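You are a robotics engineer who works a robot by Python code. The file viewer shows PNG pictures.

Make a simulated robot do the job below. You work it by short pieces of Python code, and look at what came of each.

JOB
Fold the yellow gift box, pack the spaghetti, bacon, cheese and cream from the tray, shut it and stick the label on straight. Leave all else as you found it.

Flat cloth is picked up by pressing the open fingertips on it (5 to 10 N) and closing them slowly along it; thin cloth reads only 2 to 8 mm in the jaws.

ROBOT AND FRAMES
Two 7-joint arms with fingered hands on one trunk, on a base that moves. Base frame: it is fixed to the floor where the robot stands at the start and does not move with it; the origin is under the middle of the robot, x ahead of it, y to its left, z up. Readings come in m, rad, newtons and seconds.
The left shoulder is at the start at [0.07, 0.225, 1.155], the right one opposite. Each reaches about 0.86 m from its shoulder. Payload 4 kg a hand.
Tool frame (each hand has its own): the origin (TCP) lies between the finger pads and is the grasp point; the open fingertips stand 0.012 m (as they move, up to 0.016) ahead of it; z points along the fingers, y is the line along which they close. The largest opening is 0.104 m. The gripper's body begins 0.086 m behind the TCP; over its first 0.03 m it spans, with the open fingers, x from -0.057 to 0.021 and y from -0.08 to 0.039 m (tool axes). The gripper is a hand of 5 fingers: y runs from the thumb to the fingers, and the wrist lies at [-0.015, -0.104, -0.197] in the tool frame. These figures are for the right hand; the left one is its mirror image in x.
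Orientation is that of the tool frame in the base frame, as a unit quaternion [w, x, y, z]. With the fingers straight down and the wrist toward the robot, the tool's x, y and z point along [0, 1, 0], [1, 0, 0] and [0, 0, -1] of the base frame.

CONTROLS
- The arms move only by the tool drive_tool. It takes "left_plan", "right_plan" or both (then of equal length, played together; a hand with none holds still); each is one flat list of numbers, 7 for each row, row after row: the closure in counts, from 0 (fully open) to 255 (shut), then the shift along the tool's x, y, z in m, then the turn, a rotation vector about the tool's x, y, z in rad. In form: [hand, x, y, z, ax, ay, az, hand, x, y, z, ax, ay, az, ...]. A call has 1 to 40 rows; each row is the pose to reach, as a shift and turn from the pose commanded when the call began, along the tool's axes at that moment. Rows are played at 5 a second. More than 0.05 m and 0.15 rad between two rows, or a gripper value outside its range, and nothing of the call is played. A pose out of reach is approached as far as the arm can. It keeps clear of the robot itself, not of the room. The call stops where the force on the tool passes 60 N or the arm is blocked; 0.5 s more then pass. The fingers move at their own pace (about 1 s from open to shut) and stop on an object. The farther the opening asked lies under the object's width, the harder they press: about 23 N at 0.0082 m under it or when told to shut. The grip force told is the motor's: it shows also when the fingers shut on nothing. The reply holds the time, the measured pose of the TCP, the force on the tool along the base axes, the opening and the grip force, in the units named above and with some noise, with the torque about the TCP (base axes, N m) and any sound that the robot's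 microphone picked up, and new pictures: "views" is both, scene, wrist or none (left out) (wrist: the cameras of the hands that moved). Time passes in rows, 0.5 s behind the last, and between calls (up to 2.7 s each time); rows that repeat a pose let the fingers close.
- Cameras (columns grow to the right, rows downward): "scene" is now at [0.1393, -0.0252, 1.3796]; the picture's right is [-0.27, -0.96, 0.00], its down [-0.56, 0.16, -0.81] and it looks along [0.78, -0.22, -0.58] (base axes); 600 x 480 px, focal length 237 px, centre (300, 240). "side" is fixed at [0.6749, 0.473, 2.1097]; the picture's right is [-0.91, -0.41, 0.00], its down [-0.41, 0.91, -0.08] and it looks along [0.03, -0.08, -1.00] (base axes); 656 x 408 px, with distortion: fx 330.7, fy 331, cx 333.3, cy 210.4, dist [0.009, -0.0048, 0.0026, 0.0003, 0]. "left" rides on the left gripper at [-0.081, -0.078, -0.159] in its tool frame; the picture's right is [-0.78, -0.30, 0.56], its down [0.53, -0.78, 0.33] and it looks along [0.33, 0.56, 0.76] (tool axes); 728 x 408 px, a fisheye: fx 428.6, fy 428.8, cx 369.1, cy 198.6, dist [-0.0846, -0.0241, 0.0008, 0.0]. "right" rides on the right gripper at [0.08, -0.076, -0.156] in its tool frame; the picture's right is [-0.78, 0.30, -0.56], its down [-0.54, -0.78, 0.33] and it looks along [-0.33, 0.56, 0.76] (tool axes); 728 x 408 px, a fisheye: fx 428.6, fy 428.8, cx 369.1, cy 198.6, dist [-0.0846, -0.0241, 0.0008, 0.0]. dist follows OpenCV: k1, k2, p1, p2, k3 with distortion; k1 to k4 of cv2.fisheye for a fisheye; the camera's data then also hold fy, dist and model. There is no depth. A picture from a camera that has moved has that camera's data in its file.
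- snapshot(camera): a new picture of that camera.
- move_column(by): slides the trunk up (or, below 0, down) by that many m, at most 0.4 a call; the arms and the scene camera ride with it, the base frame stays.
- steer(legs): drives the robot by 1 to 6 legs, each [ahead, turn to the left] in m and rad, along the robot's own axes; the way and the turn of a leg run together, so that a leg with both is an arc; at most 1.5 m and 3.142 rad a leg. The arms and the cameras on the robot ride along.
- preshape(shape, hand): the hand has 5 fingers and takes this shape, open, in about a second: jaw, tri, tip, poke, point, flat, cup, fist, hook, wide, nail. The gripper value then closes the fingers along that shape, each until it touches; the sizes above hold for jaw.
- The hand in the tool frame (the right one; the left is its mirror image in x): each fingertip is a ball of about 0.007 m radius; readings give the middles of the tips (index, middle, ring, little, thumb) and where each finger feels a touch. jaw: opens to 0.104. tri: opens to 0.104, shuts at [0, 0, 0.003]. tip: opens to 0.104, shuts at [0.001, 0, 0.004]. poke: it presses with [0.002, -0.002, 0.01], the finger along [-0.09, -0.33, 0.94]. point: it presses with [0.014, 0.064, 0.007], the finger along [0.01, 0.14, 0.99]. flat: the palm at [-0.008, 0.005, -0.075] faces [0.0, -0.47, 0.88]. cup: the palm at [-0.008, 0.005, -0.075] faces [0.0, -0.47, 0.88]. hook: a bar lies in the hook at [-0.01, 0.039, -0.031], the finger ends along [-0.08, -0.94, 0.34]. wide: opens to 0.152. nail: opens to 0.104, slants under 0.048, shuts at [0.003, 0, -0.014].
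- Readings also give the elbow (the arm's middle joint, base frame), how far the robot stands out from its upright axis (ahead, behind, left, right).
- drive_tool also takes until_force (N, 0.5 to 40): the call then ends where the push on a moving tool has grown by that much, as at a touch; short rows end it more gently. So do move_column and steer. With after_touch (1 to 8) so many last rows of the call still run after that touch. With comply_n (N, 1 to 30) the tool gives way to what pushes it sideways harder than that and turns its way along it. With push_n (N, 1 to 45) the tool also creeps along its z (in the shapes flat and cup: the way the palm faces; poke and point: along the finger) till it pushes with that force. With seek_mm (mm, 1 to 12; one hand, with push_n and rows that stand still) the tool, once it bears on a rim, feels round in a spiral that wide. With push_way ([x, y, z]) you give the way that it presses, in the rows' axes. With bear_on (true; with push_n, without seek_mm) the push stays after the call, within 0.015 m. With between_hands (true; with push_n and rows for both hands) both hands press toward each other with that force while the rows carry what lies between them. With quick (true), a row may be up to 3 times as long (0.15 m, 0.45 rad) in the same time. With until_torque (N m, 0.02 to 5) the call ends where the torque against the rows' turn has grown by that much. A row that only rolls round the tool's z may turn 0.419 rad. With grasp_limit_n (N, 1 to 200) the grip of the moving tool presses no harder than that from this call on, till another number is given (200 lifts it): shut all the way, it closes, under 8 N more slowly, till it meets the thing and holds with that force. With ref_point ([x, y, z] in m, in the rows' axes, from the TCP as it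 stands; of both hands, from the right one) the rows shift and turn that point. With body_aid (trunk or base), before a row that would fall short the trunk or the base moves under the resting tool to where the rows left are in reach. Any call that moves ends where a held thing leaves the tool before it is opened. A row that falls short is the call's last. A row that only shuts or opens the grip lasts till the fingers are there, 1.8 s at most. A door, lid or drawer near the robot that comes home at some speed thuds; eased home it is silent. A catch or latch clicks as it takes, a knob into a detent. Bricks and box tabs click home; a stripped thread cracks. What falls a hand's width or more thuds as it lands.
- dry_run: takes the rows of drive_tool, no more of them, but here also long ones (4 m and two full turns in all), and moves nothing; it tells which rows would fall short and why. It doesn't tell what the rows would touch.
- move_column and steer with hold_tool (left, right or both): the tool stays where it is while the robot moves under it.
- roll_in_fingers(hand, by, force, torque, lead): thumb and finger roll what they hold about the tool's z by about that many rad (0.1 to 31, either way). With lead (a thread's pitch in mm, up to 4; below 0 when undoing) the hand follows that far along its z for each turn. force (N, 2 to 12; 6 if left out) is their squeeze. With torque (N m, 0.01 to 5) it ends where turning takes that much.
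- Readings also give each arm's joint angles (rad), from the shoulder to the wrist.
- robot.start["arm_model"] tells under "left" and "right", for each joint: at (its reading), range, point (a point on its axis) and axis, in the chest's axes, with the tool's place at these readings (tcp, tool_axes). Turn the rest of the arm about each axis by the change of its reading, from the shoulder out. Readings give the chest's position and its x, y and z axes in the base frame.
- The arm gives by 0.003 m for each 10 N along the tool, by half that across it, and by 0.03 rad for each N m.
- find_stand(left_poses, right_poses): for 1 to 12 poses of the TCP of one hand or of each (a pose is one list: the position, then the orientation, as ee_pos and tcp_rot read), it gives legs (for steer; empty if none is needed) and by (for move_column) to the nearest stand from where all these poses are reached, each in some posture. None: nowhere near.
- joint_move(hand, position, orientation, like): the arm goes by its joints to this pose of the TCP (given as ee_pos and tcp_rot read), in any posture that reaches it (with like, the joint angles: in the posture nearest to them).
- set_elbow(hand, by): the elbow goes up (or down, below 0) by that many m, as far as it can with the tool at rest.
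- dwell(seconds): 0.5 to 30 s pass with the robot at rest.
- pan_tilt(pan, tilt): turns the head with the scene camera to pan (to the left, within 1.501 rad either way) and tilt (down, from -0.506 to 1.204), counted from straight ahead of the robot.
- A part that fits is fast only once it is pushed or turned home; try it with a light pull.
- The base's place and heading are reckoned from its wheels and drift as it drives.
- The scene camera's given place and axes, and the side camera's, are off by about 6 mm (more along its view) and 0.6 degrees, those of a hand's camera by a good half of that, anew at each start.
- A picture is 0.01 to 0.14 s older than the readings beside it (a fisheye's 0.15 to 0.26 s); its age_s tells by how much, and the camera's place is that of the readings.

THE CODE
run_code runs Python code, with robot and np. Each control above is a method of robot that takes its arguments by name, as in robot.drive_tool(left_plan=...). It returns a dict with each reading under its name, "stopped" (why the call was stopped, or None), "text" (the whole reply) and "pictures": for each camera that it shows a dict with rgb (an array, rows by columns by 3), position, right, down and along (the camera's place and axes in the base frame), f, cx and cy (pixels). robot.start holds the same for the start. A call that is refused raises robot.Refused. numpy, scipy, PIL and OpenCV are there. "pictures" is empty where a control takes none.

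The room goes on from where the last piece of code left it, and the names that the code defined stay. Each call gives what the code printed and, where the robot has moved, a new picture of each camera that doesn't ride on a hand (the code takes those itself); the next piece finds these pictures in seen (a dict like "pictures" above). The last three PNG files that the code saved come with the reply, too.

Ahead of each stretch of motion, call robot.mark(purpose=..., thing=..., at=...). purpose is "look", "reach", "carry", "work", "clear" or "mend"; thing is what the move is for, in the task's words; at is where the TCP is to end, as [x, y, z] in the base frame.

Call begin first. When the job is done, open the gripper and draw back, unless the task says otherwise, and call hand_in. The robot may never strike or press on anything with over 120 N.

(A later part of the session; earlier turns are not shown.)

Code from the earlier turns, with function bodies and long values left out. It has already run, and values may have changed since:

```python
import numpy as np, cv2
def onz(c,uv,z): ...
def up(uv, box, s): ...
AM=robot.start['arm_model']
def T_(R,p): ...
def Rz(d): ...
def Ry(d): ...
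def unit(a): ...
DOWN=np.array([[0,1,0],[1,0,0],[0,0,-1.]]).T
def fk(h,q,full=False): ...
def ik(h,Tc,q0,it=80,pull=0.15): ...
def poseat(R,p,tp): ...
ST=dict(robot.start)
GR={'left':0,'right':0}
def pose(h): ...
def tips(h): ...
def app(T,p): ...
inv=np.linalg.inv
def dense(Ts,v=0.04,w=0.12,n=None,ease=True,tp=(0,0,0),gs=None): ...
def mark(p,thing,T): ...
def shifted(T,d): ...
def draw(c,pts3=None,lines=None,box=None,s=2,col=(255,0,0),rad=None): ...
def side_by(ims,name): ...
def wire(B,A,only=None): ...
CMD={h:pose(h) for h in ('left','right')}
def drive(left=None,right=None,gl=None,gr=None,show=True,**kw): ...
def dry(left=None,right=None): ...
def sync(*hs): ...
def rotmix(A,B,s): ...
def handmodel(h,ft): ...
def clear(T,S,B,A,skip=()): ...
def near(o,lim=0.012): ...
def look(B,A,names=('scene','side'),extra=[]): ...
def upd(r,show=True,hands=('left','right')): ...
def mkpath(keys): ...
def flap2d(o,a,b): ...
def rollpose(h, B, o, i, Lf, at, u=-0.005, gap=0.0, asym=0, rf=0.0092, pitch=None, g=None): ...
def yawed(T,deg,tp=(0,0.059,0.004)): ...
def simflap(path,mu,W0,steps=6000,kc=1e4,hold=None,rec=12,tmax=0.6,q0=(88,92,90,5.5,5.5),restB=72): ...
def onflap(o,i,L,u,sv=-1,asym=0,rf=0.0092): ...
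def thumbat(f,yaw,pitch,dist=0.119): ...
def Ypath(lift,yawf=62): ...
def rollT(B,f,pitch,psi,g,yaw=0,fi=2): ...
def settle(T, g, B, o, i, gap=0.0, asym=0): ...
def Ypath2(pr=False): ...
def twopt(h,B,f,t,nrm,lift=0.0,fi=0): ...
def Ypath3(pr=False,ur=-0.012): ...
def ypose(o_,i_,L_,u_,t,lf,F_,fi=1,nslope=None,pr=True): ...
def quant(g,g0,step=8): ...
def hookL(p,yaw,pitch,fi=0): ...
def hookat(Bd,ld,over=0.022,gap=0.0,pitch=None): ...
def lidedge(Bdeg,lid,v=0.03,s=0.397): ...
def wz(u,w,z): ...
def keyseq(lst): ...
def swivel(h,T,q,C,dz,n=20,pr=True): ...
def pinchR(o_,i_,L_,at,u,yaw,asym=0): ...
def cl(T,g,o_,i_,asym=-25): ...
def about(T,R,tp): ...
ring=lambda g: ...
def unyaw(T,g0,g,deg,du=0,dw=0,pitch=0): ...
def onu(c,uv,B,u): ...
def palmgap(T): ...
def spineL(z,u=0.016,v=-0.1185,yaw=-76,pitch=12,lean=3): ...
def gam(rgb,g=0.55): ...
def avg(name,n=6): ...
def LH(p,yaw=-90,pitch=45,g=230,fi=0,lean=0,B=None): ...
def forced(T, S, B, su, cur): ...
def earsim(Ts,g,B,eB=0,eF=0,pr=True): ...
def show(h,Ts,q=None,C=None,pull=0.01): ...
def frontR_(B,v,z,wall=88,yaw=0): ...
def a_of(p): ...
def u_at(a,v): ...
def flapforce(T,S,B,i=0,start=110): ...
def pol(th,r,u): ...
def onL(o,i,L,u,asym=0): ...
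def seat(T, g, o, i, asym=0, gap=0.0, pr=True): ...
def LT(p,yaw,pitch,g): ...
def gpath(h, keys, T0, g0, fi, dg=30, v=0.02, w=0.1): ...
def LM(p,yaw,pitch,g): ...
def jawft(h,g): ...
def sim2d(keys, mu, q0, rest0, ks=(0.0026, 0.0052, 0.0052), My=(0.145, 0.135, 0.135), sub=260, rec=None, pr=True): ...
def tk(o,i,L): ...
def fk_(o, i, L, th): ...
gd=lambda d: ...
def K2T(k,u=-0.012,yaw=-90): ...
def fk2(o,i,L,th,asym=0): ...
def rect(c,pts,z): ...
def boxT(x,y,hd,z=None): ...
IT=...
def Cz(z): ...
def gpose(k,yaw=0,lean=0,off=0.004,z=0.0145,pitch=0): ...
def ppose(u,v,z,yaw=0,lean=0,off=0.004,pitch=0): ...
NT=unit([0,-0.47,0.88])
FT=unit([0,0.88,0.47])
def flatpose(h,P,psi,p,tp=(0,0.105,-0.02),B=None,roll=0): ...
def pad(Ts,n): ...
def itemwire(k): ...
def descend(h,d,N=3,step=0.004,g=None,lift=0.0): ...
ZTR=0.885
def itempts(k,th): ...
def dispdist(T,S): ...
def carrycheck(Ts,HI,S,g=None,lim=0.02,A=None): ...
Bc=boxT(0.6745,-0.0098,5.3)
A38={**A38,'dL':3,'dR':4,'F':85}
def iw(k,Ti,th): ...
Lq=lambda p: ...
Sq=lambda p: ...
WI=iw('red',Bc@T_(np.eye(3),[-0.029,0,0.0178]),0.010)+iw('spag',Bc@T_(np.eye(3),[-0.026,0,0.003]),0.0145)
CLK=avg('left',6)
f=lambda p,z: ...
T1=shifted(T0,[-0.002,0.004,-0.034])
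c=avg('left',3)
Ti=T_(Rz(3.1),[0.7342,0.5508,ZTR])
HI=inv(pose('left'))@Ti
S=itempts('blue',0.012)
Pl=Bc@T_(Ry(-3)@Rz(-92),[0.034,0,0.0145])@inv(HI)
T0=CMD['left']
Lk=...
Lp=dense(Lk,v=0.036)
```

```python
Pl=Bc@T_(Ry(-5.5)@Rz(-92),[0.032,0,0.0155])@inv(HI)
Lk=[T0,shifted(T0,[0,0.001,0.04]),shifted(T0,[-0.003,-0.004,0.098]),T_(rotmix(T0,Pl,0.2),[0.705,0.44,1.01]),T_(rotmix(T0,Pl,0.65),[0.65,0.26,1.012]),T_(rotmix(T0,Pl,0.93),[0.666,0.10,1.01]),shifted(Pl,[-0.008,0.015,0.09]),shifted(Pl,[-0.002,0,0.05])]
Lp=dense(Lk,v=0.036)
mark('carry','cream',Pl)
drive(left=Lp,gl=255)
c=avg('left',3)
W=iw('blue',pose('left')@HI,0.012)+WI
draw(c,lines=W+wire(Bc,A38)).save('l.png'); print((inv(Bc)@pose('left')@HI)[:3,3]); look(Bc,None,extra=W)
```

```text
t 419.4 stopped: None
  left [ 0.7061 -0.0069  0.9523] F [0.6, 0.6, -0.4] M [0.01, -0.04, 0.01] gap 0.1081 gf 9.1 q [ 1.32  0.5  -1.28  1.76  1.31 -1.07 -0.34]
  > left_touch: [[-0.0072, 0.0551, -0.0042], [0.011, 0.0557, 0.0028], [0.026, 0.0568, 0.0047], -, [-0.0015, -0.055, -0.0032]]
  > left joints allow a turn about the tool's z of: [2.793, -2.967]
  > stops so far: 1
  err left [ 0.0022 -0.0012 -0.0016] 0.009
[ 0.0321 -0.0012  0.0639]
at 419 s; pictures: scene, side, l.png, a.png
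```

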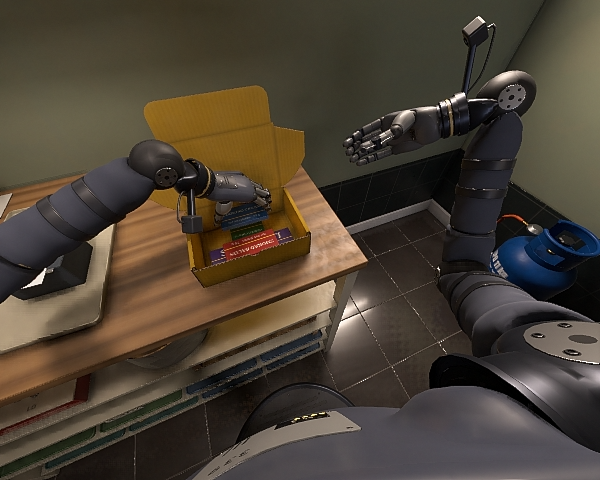

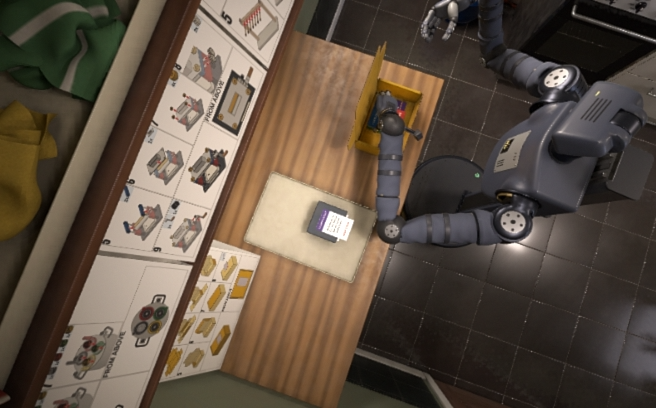

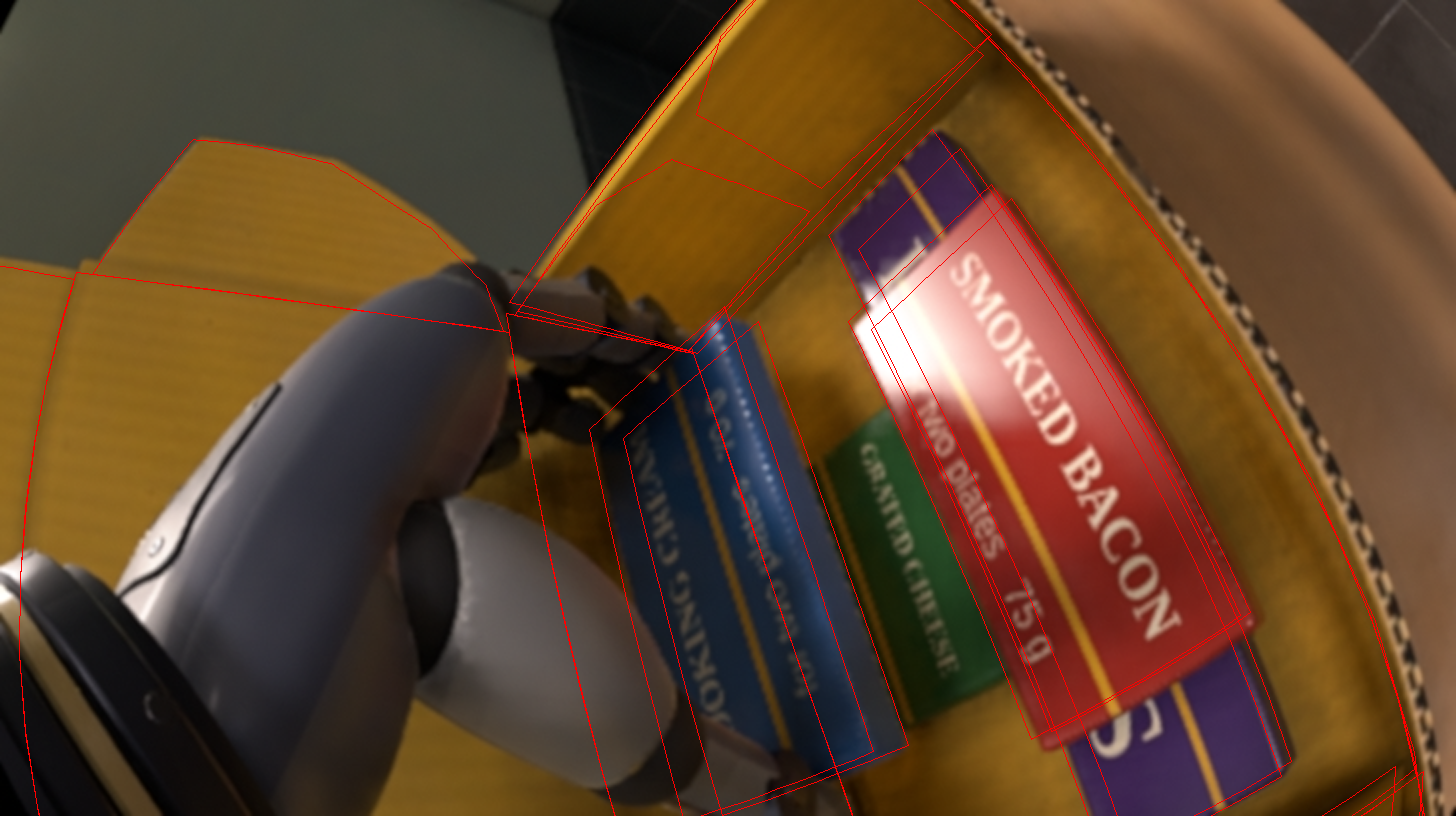

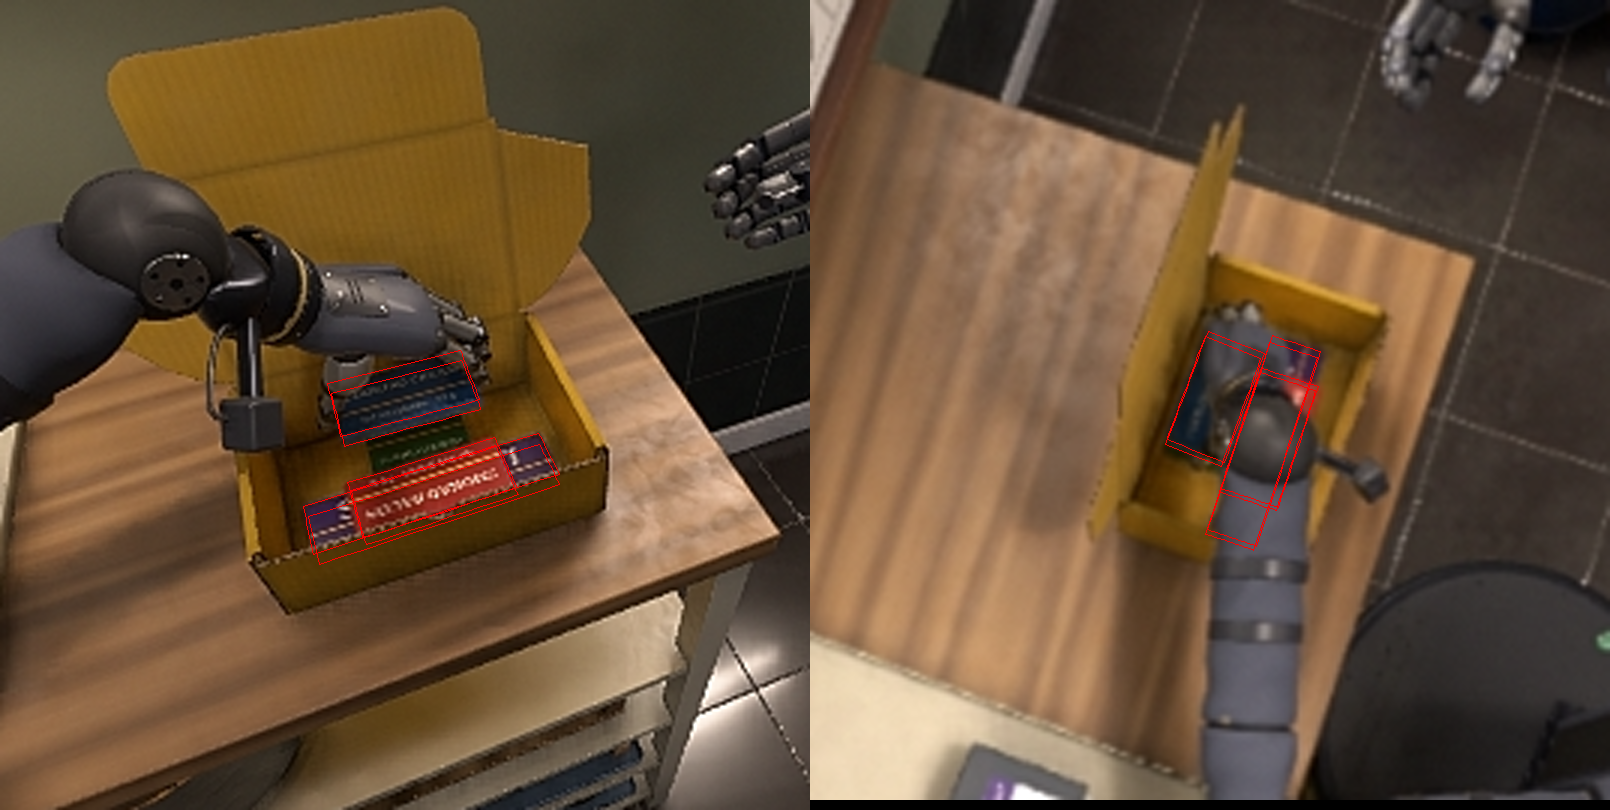

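```python
T0=CMD['left']
drive(left=dense([T0,shifted(T0,[0.001,0.002,-0.02]),shifted(T0,[0.001,0.002,-0.039])],v=0.022),gl=255)
print((inv(Bc)@pose('left')@HI)[:3,3])
r=descend('left',0.015,2.5,step=0.003)
print((inv(Bc)@pose('left')@HI)[:3,3])
c=avg('left',3); draw(c,lines=iw('blue',pose('left')@HI,0.012)).save('l.png')
```

```text
t 420.5 stopped: None
  left [ 0.706  -0.0047  0.9128] F [0.5, -1.2, -0.2] M [-0.01, 0.01, 0.03] gap 0.108 gf 9.2 q [ 1.25  0.51 -1.31  1.74  1.25 -1.01 -0.36]
  > left_touch: [[-0.0074, 0.0543, -0.0034], [0.0117, 0.0562, 0.0031], [0.0254, 0.0573, 0.0044], -, [-0.001, -0.0556, -0.0024]]
  > left joints allow a turn about the tool's z of: [2.793, -1.92]
  > stops so far: 1
  err left [ 0.0011 -0.001  -0.0021] 0.006
[0.0322 0.001  0.0244]
t 421.9 stopped: stopped in row 5 (left hand): the force on the tool changed by as much as was asked; the commanded pose now lies on the row's line, as far along as the tool got
  left [ 0.7051 -0.0046  0.9041] F [0.6, 1.1, 0.3] M [0.05, 0.04, -0.01] gap 0.108 gf 9.0 q [ 1.24  0.51 -1.31  1.74  1.24 -1.   -0.36]
  > left_touch: [[-0.0074, 0.0552, -0.0042], [0.0114, 0.055, 0.0035], [0.0254, 0.0574, 0.0059], -, [-0.0013, -0.055, -0.0029]]
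  > left joints allow a turn about the tool's z of: [2.793, -1.92]
  > stops so far: 1
  > stopped in row 5 (left hand): the force on the tool changed by as much as was asked; the commanded pose now lies on the row's line, as far along as the tool got
[0.0313 0.0012 0.0157]
at 422 s; pictures: scene, side, l.png
```

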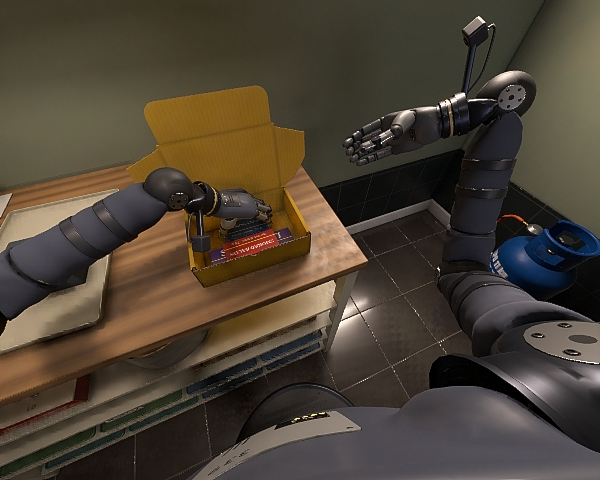

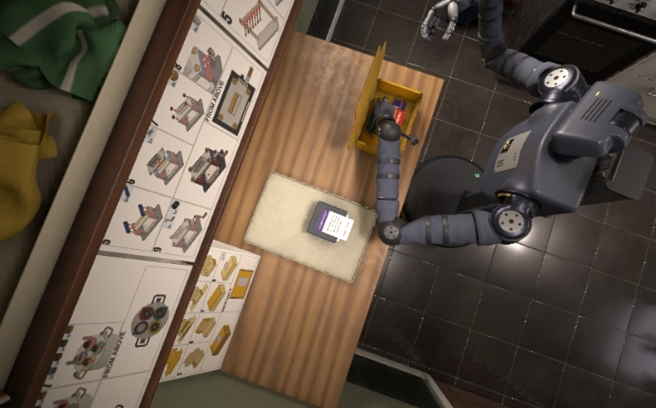

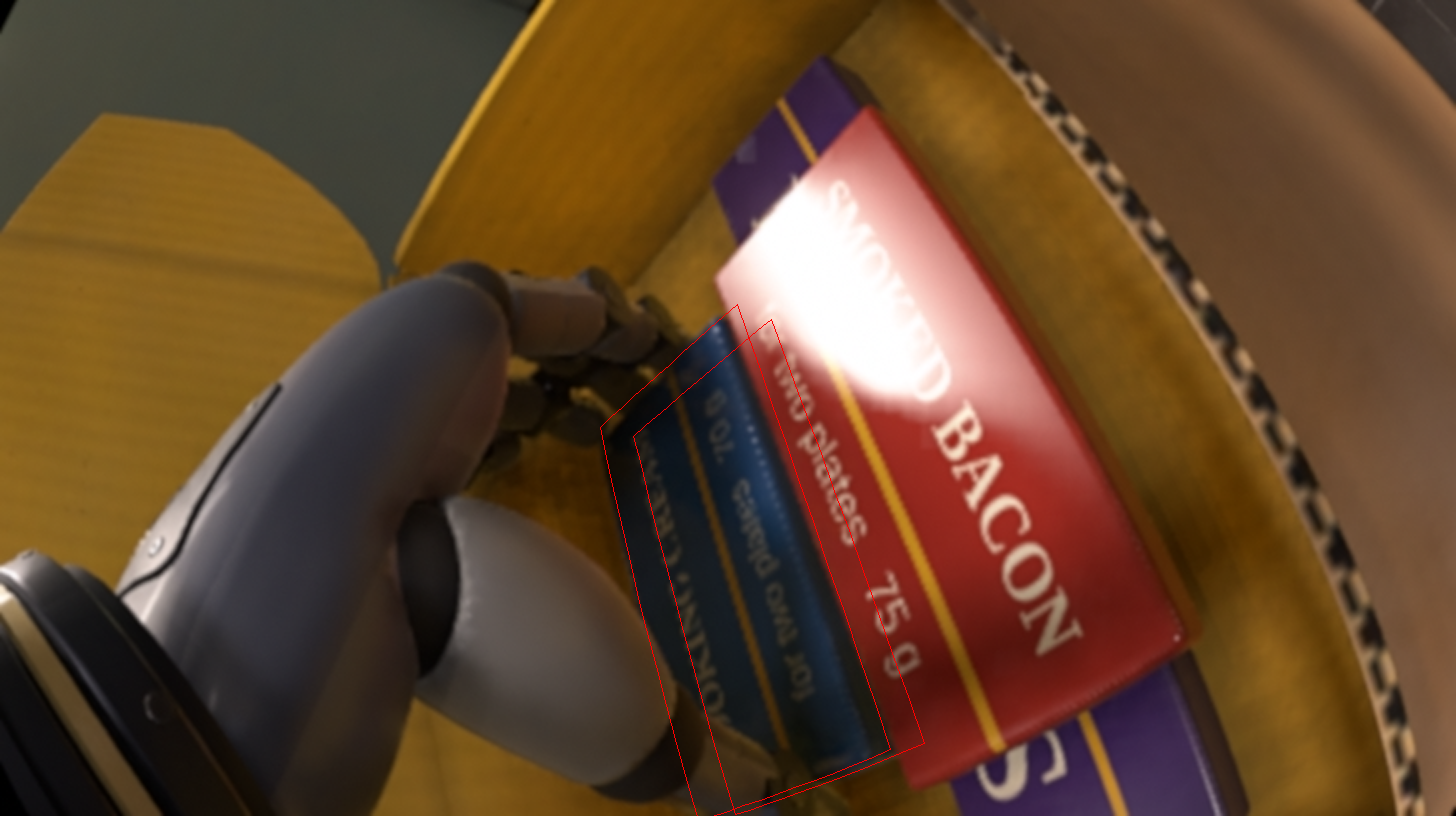

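```python
mark('reach','yellow gift box (dust flaps)',flatpose('right',[0.115,-0.19,0.19],22,15))
r=robot.preshape(shape='flat',hand='right'); upd(r,True,['right']); GR['right']=0
FLAT=np.array(ST['right_fingertips']); print(FLAT)
print('along f',FLAT@FT,'along n',FLAT@NT,'palm',np.array([-0.008,0.005,-0.075])@FT,np.array([-0.008,0.005,-0.075])@NT)
cr=avg('right',3); cs_=avg('scene',3); cd=avg('side',3)
draw(cr,pts3=tips('right'),rad=0.007).save('r.png')
side_by([draw(cs_,pts3=tips('right'),rad=0.007,box=(320,60,520,220),s=5),draw(cd,pts3=tips('right'),rad=0.007,box=(390,0,520,90),s=6)],'s.png')
```

```text
t 422.8 stopped: None
  right [ 0.6409 -0.2402  1.1208] F [0.6, -0.2, -0.6] M [0.04, 0.02, 0.01] gap 0.0959 gf 0.1 q [ 0.63  0.53  0.33  1.9   1.53 -1.86  1.31]
  > left_touch: [[-0.0061, 0.0551, -0.0041], [0.0111, 0.0554, 0.0032], [0.0259, 0.0578, 0.0065], -, [-0.0011, -0.055, -0.004]]
  > stops so far: 1
[[ 0.0107  0.091  -0.019 ]
 [-0.0101  0.0986 -0.0123]
 [-0.0322  0.0949 -0.0205]
 [-0.0542  0.0699 -0.0301]
 [ 0.0473  0.052  -0.0452]]
along f [0.0713 0.0812 0.0741 0.0475 0.0246] along n [-0.0596 -0.0573 -0.0628 -0.0595 -0.0644] palm -0.030922754058739874 -0.06851119092106549
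at 423 s; pictures: scene, side, r.png, s.png
```

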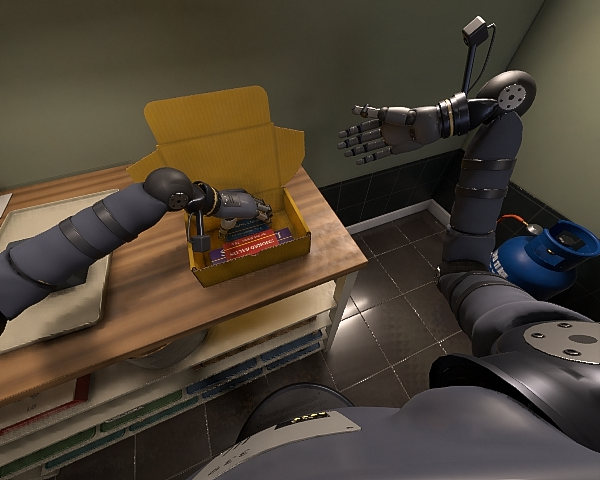

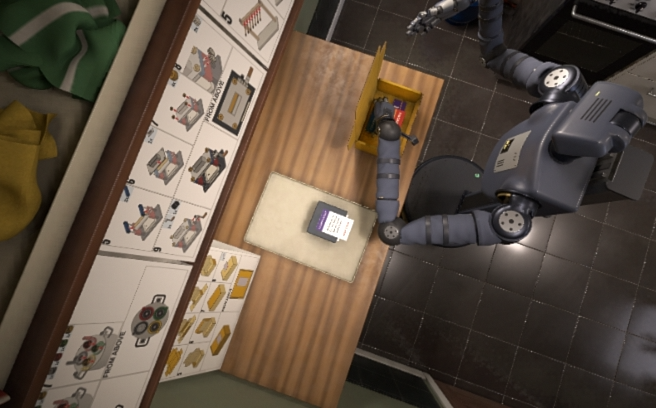

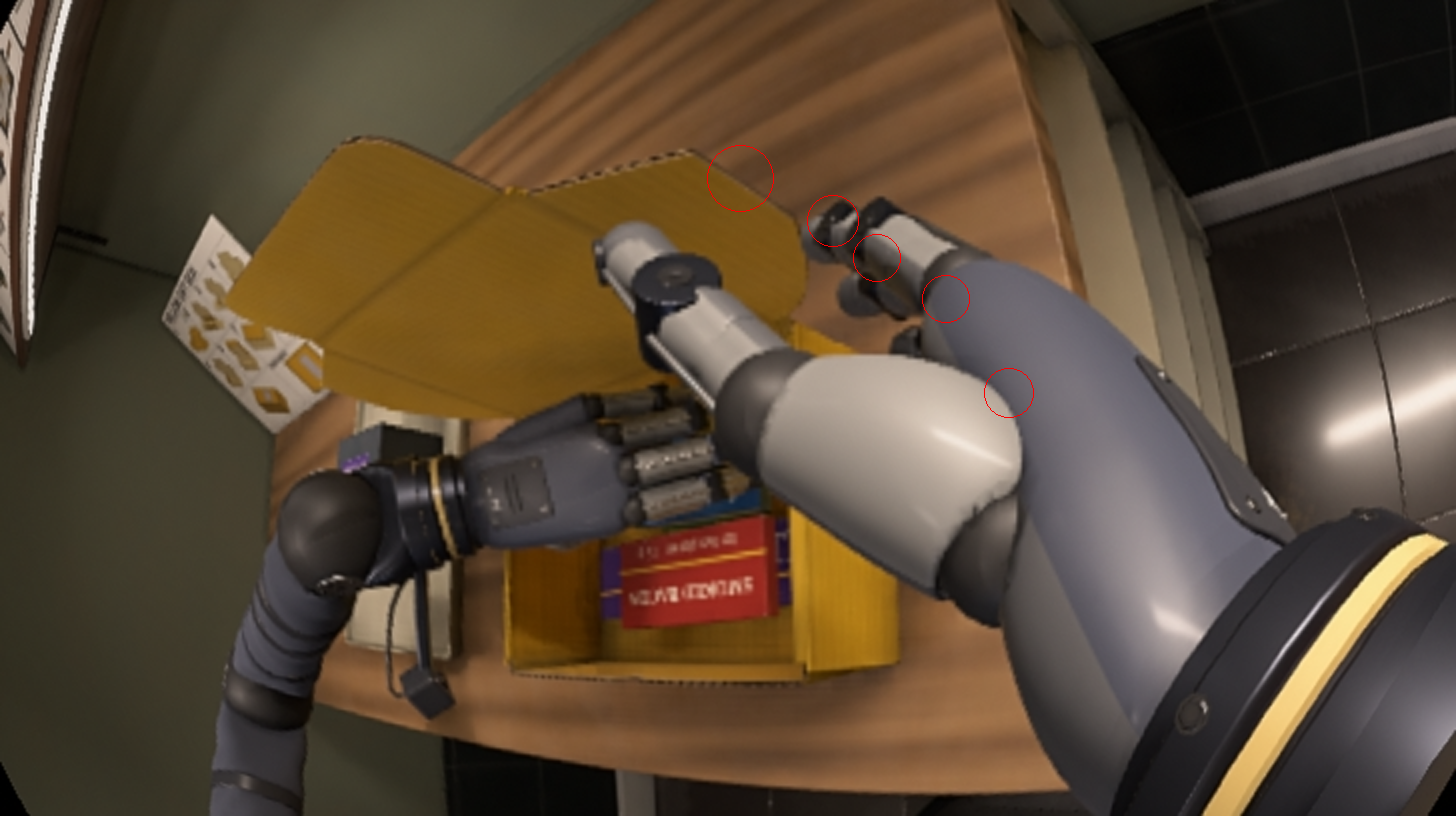

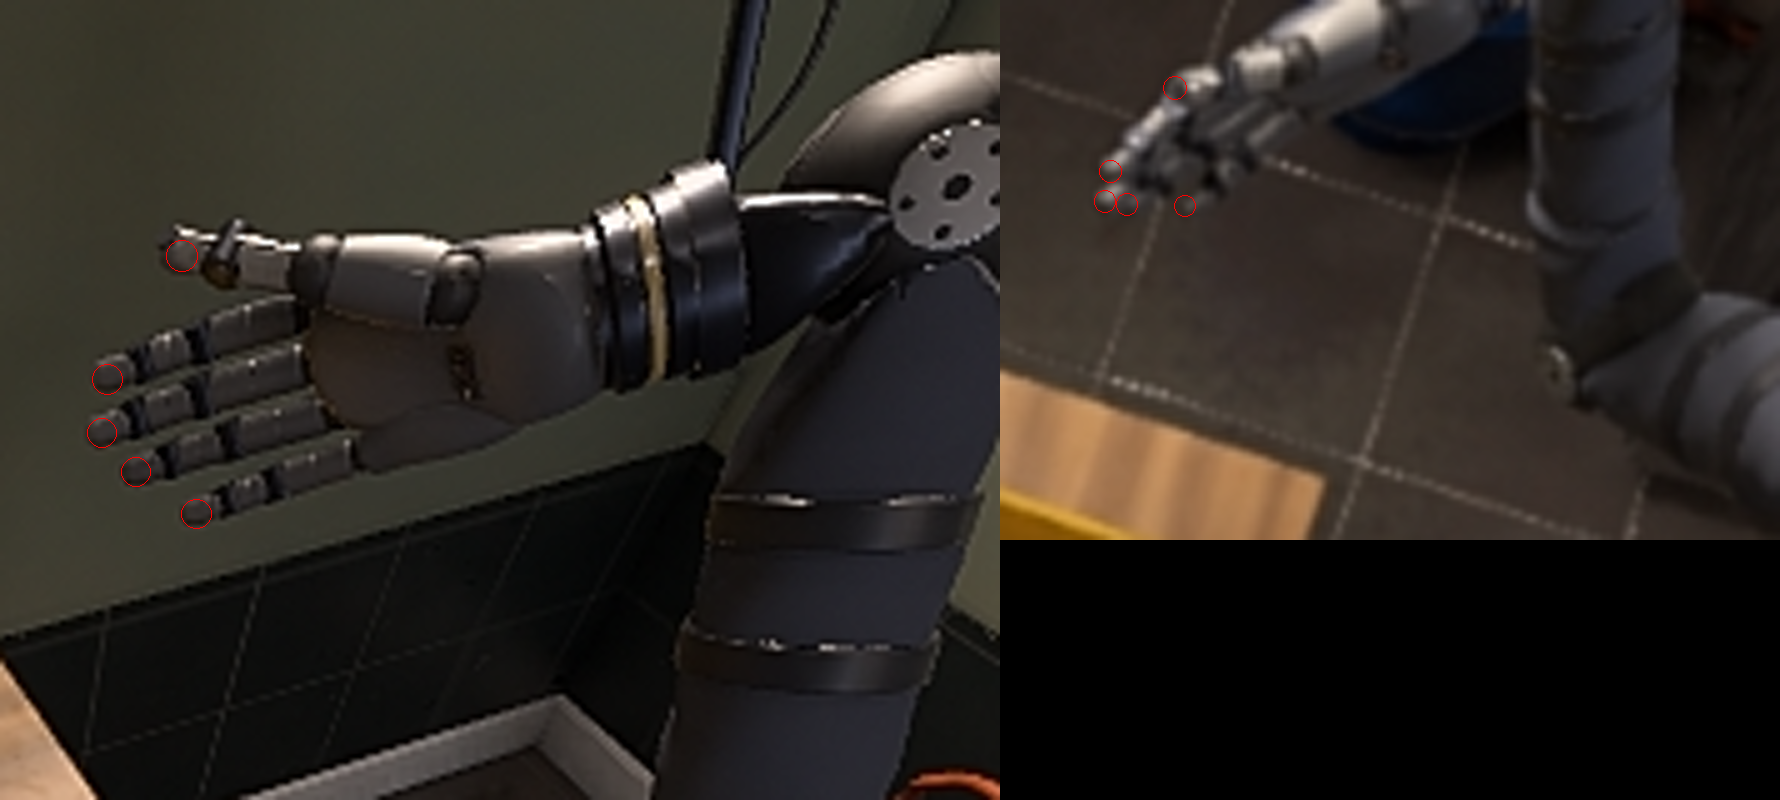

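```python
r=robot.snapshot(camera='right'); print([k for k in r.keys()]); print(r['text'][:1500])
r=robot.dry_run(right_plan=[0,0,0,0,0,0,0]); print(r['text'])
cr=avg('right',3); cs_=avg('scene',3); cd=avg('side',3)
draw(cr,pts3=tips('right'),rad=0.007).save('r.png')
side_by([draw(cs_,pts3=tips('right'),rad=0.007,box=(320,60,520,220),s=5),draw(cd,pts3=tips('right'),rad=0.007,box=(390,0,520,90),s=6)],'s.png')
```

```text
['stopped', 'text', 'taken', 'pictures']
taken
every row is in reach
right fingertips at the last pose, as now bent (base frame): [[0.731, -0.252, 1.095], [0.729, -0.251, 1.071], [0.717, -0.266, 1.055], [0.688, -0.281, 1.05], [0.715, -0.268, 1.149]]
at 423 s; pictures: scene, side, r.png, s.png
```

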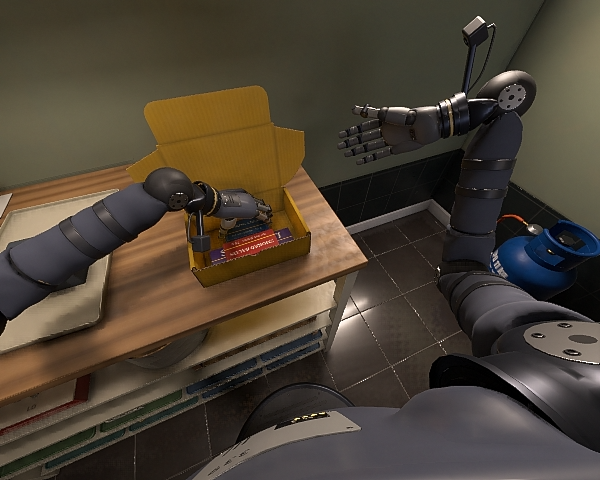

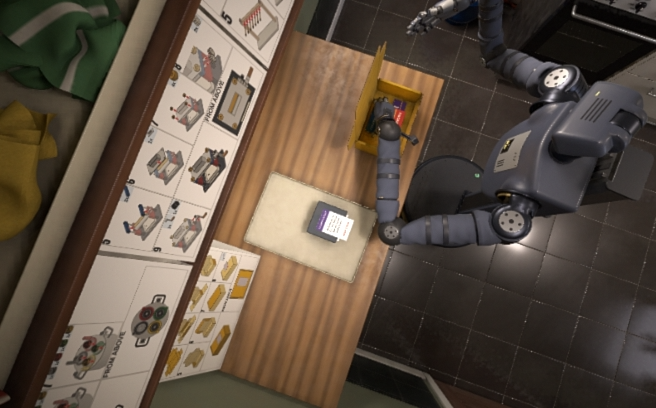

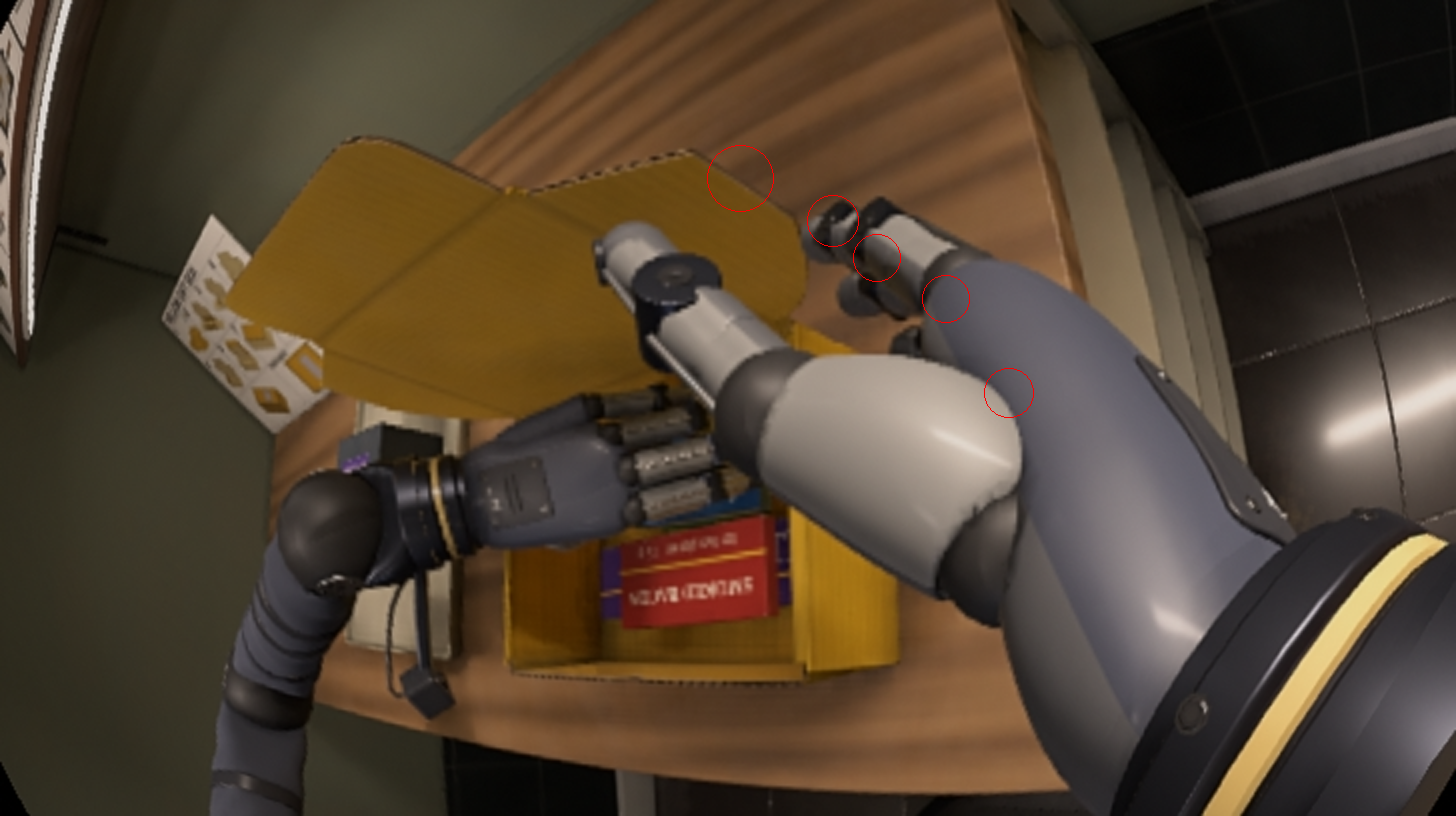

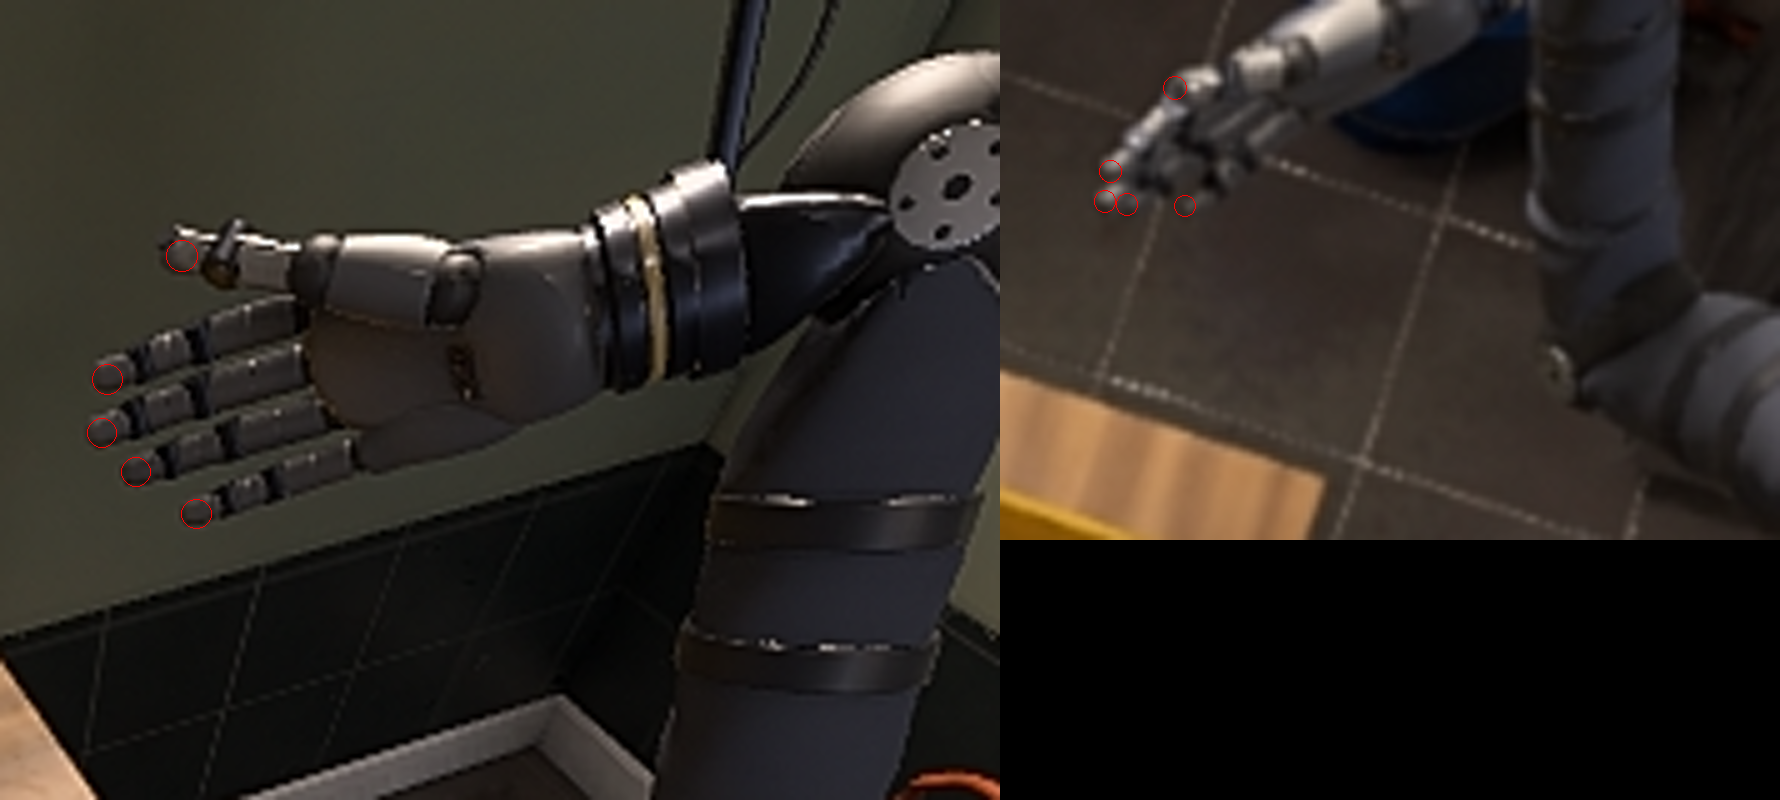

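```python
def dirpose(h,P,f,n,tp,B=None):
    f=unit(f); n=np.array(n,float); n=unit(n-f*(n@f))
    R=np.c_[np.cross(f,n),f,n]@np.c_[[1,0,0],FT,NT].T
    return (Bc if B is None else B)@poseat(R,P,np.array(tp)*([-1,1,1] if h=='left' else 1))
MID=np.array([-0.010,0.105,-0.02])
sd_=lambda a:np.sin(np.radians(a)); cd_=lambda a:np.cos(np.radians(a))
cands={'Lstart':('left',flatpose('left',[0.115,0.178,0.19],20,10)),'Lend15':('left',flatpose('left',[-0.03,0.115,0.12],20,15)),'Lend35':('left',flatpose('left',[-0.03,0.115,0.12],20,35)),'Lend35 30':('left',flatpose('left',[-0.03,0.115,0.12],30,35)),
 'Rstart':('right',flatpose('right',[0.115,-0.178,0.19],20,10)),'Rend15':('right',flatpose('right',[-0.03,-0.115,0.12],20,15)),'Rend35':('right',flatpose('right',[-0.03,-0.115,0.12],20,35)),
 'Ltuck0':('left',dirpose('left',[-0.095,0.01,0.215],[0,-0.3,-1],[-1,0,0],MID)),'Ltuck1':('left',dirpose('left',[-0.07,0.01,0.11],[0.75,-0.3,-0.6],[-0.6,0,-0.75],MID)),
 'Ltuck0b':('left',dirpose('left',[-0.095,0.01,0.215],[0.1,-0.7,-0.7],[0,0.7,-0.7],MID)),'Ltuck1b':('left',dirpose('left',[-0.07,0.01,0.11],[0.6,-0.65,-0.45],[0,0.5,-0.8],MID)),
 'Ranch':('right',dirpose('right',[0.04,-0.02,0.125],[0.2,0.8,-0.55],[0,-0.55,-0.8],MID)),
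 'Lpick':('left',T_(Rz(3.3)@Ry(-60)@DOWN,[0.643,0.42,0.9585])),'Lplace':('left',T_(Rz(5.3)@Ry(-60)@DOWN,[0.63,-0.015,0.985]))}
qL=np.array([0.6,0.8,-0.6,1.8,1.6,-1.0,-0.6]); qR=np.array(ST['right_joint angles'])
for z in (1.32,1.40):
    print('z',z)
    for k,(h,T) in cands.items():
        best=None
        for q0 in ([qL,np.array([1.0,0.6,-1.3,1.7,1.3,-1.0,-0.3]),np.array([0.3,0.4,-0.8,2.0,0.3,-0.8,0.5])] if h=='left' else [qR]):
            q,e,m=ik(h,inv(Cz(z))@T,q0,120,0.1)
            if best is None or (m-100*e)>best[0]: best=(m-100*e,q,e,m)
        _,q,e,m=best; pp=app(Cz(z),fk(h,q,True)[1])
        print('  %-9s e%.3f m%.2f'%(k,e,m),q.round(2),'elb',pp[3].round(2),'wr',pp[5].round(2))
print(AM['right']['range'])
```

```text
z 1.32
  Lstart    e0.000 m0.50 [-0.    0.7  -0.28  2.02  1.25 -0.39  1.08] elb [0.25 0.44 1.06] wr [0.53 0.3  1.1 ]
  Lend15    e0.000 m0.25 [-0.42  0.55 -0.35  2.26  0.66 -0.33  1.32] elb [0.13 0.39 1.05] wr [0.39 0.22 1.06]
  Lend35    e0.000 m0.09 [-0.18  0.58 -0.37  2.42  0.55 -0.93  1.79] elb [0.2  0.4  1.04] wr [0.43 0.22 1.14]
  Lend35 30 e0.000 m0.16 [-0.01  0.92 -0.53  2.36  0.83 -0.69  1.79] elb [0.25 0.48 1.11] wr [0.45 0.25 1.14]
  Rstart    e0.000 m0.73 [ 0.12  0.35  0.07  1.79  1.49 -0.99  0.61] elb [ 0.29 -0.34  1.02] wr [ 0.59 -0.34  1.1 ]
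  Rend15    e0.000 m0.38 [-0.38  0.32  0.04  2.14  1.4  -0.84  0.57] elb [ 0.14 -0.33  1.02] wr [ 0.44 -0.29  1.06]
  Rend35    e0.000 m0.23 [-0.18  0.54 -0.08  2.28  1.06 -1.07  1.31] elb [ 0.2  -0.39  1.04] wr [ 0.47 -0.28  1.14]
  Ltuck0    e0.000 m0.50 [ 1.53  0.51 -1.42  1.82  2.04 -1.5   1.35] elb [0.53 0.37 1.31] wr [0.63 0.08 1.35]
  Ltuck1    e0.000 m0.18 [ 0.61  0.43 -1.2   2.34  0.37 -1.73  1.31] elb [0.41 0.35 1.07] wr [0.43 0.06 1.19]
  Ltuck0b   e0.000 m0.30 [ 1.44  0.76 -1.41  2.21  1.46 -1.33  0.03] elb [0.48 0.44 1.29] wr [0.54 0.14 1.33]
  Ltuck1b   e0.000 m0.13 [ 0.44  0.66 -1.1   2.38  0.21 -1.41  0.3 ] elb [0.36 0.41 1.08] wr [0.43 0.12 1.16]
  Ranch     e0.000 m0.73 [ 0.88  0.66 -0.93  1.64  1.34 -1.28 -0.78] elb [ 0.45 -0.41  1.16] wr [ 0.68 -0.21  1.2 ]
  Lpick     e0.000 m0.74 [-0.41  0.34  0.31  1.73 -0.17  0.32  0.6 ] elb [0.13 0.34 1.03] wr [0.42 0.42 0.97]
  Lplace    e0.000 m0.53 [ 0.05  0.13 -1.08  1.73 -1.57 -1.17  1.55] elb [0.26 0.25 0.99] wr [ 0.41 -0.02  0.99]
z 1.4
  Lstart    e0.000 m0.70 [-0.06  0.55 -0.26  1.81  1.63 -0.4   0.5 ] elb [0.23 0.39 1.12] wr [0.53 0.3  1.1 ]
  Lend15    e0.000 m0.52 [-0.34  0.61 -0.53  2.    0.9  -0.05  1.09] elb [0.16 0.41 1.13] wr [0.39 0.22 1.06]
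  Lend35    e0.000 m0.30 [-0.26  0.57 -0.43  2.21  0.54 -0.68  1.67] elb [0.18 0.4  1.12] wr [0.43 0.22 1.14]
  Lend35 30 e0.000 m0.36 [-0.06  0.87 -0.63  2.16  0.82 -0.5   1.62] elb [0.23 0.47 1.18] wr [0.45 0.25 1.14]
  Rstart    e0.000 m0.68 [ 0.08  0.27  0.08  1.58  1.57 -0.99  0.32] elb [ 0.28 -0.31  1.09] wr [ 0.59 -0.34  1.1 ]
  Rend15    e0.000 m0.63 [-0.38  0.25  0.02  1.89  1.55 -0.83  0.24] elb [ 0.13 -0.31  1.1 ] wr [ 0.44 -0.29  1.06]
  Rend35    e0.000 m0.42 [-0.26  0.43 -0.1   2.09  1.08 -0.97  1.03] elb [ 0.18 -0.36  1.1 ] wr [ 0.47 -0.28  1.14]
  Ltuck0    e0.000 m0.57 [ 1.36  0.51 -1.46  1.82  1.88 -1.44  1.3 ] elb [0.52 0.37 1.34] wr [0.63 0.08 1.35]
  Ltuck1    e0.000 m0.33 [ 0.16  0.33 -0.95  2.18  0.07 -1.54  0.94] elb [0.29 0.32 1.09] wr [0.43 0.06 1.19]
  Ltuck0b   e0.000 m0.33 [ 1.17  0.75 -1.38  2.18  1.22 -1.31 -0.03] elb [0.47 0.44 1.3 ] wr [0.54 0.14 1.33]
  Ltuck1b   e0.000 m0.32 [ 0.17  0.59 -0.97  2.19  0.05 -1.18  0.14] elb [0.29 0.4  1.12] wr [0.43 0.12 1.16]
  Ranch     e0.000 m0.78 [ 0.69  0.57 -0.83  1.52  1.2  -1.23 -0.93] elb [ 0.43 -0.39  1.19] wr [ 0.68 -0.21  1.2 ]
  Lpick     e0.000 m0.76 [-0.33  0.36  0.19  1.42  0.07  0.55  0.34] elb [0.15 0.35 1.1 ] wr [0.42 0.42 0.97]
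  Lplace    e0.000 m0.52 [ 0.08  0.11 -1.13  1.45 -1.65 -1.23  1.82] elb [0.27 0.25 1.07] wr [ 0.41 -0.02  0.99]
[[-1.15192, 2.96706], [-0.40143, 2.56563], [-2.56563, 2.56563], [0.03491, 2.51327], [-2.86234, 2.86234], [-2.00713, 2.00713], [-3.00197, 3.00197]]
at 423 s; pictures: none, as the robot has not moved
```

```python
T0=CMD['left']; T1=shifted(T0,[-0.002,0,-0.0005])
mark('clear','cream',shifted(T1,[0,0,0.248]))
drive(left=[T0,T1],gl=[35,35])
print(np.array(ST['right_fingertips']))
print(near(clear(pose('left'),handmodel('left',ST['left_fingertips']),Bc,A38),0.02))
for dz in (0.02,0.04,0.06,0.1,0.2,0.25): print(dz,near(clear(shifted(pose('left'),[0,0,dz]),handmodel('left',ST['left_fingertips']),Bc,A38),0.03))
print(ST.get('left_touch'))
```

```text
t 424.4 stopped: None
  left [ 0.7035 -0.0052  0.9052] F [0.1, -0.1, -0.4] M [0.02, -0.01, 0.0] gap 0.1317 gf 0.0 q [ 1.24  0.52 -1.31  1.75  1.24 -1.   -0.36]
  > left joints allow a turn about the tool's z of: [2.793, -1.92]
  > stops so far: 1
  err left [ 0.0004 -0.0006  0.0016] 0.003
[[ 0.0121  0.0966 -0.0254]
 [-0.0098  0.1063 -0.0203]
 [-0.0331  0.0981 -0.0241]
 [-0.0545  0.0753 -0.0363]
 [ 0.0398  0.0568 -0.0464]]
B:12(27) lid:16(28) floor:19(0)
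0.02 lid:13(27) B:13(27)
0.04 lid:15(27) B:20(18)
0.06 lid:17(27) B:26(18)
0.1 lid:21(27)
0.2 tuck:30(27)
0.25 
None
at 424 s; pictures: scene, side
```

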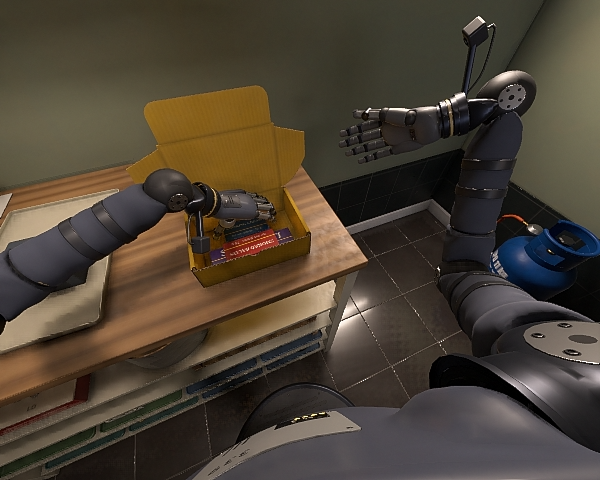

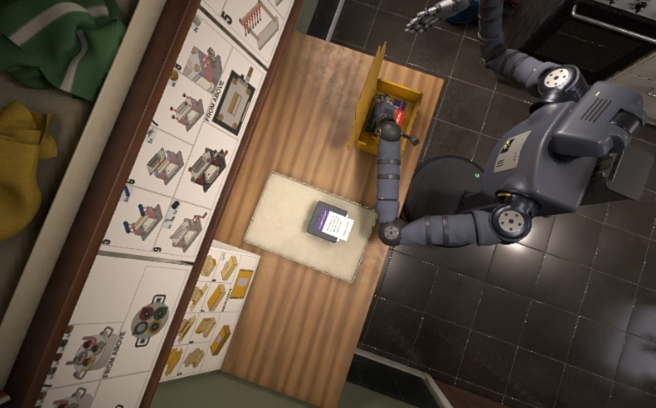

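```python
FLAT=np.array(ST['right_fingertips']); TRf=pose('right')
cr=avg('right',4); cs_=avg('scene',4); cd=avg('side',4); FLATCAMS=(cr,cs_,cd,TRf)
draw(cr,pts3=tips('right'),rad=0.007).save('r.png')
side_by([draw(cs_,pts3=tips('right'),rad=0.007,box=(330,80,490,180),s=8),draw(cd,pts3=tips('right'),rad=0.007,box=(395,0,475,60),s=8)],'s.png')
r=robot.move_column(by=0.246,hold_tool='right'); upd(r)
mark('reach','yellow gift box (dust flaps)',flatpose('left',[0.115,0.19,0.19],22,10))
r=robot.preshape(shape='flat',hand='left'); upd(r,True,['left']); GR['left']=0; sync()
print(ST['chest position'])
```

```text
t 428.6 stopped: None
  left [ 0.7024 -0.0053  1.1498] F [0.1, 0.0, 0.6] M [0.0, -0.01, 0.0] gap 0.1317 gf 0.1 q [ 1.24  0.52 -1.32  1.75  1.24 -1.   -0.36]
  right [ 0.6427 -0.2392  1.1202] F [-0.1, -0.1, 0.1] M [0.0, -0.02, 0.02] gap 0.0 gf 0.0 q [ 0.15  0.33  0.38  1.72  1.35 -1.62  0.67]
  > stops so far: 1
t 429.5 stopped: None
  left [ 0.7024 -0.0055  1.1502] F [0.6, 0.0, 0.5] M [0.0, 0.0, 0.01] gap 0.0 gf 0.0 q [ 1.24  0.52 -1.32  1.75  1.24 -1.   -0.36]
  > stops so far: 1
[0.1635, 0.0016, 1.3987]
at 430 s; pictures: scene, side, r.png, s.png
```

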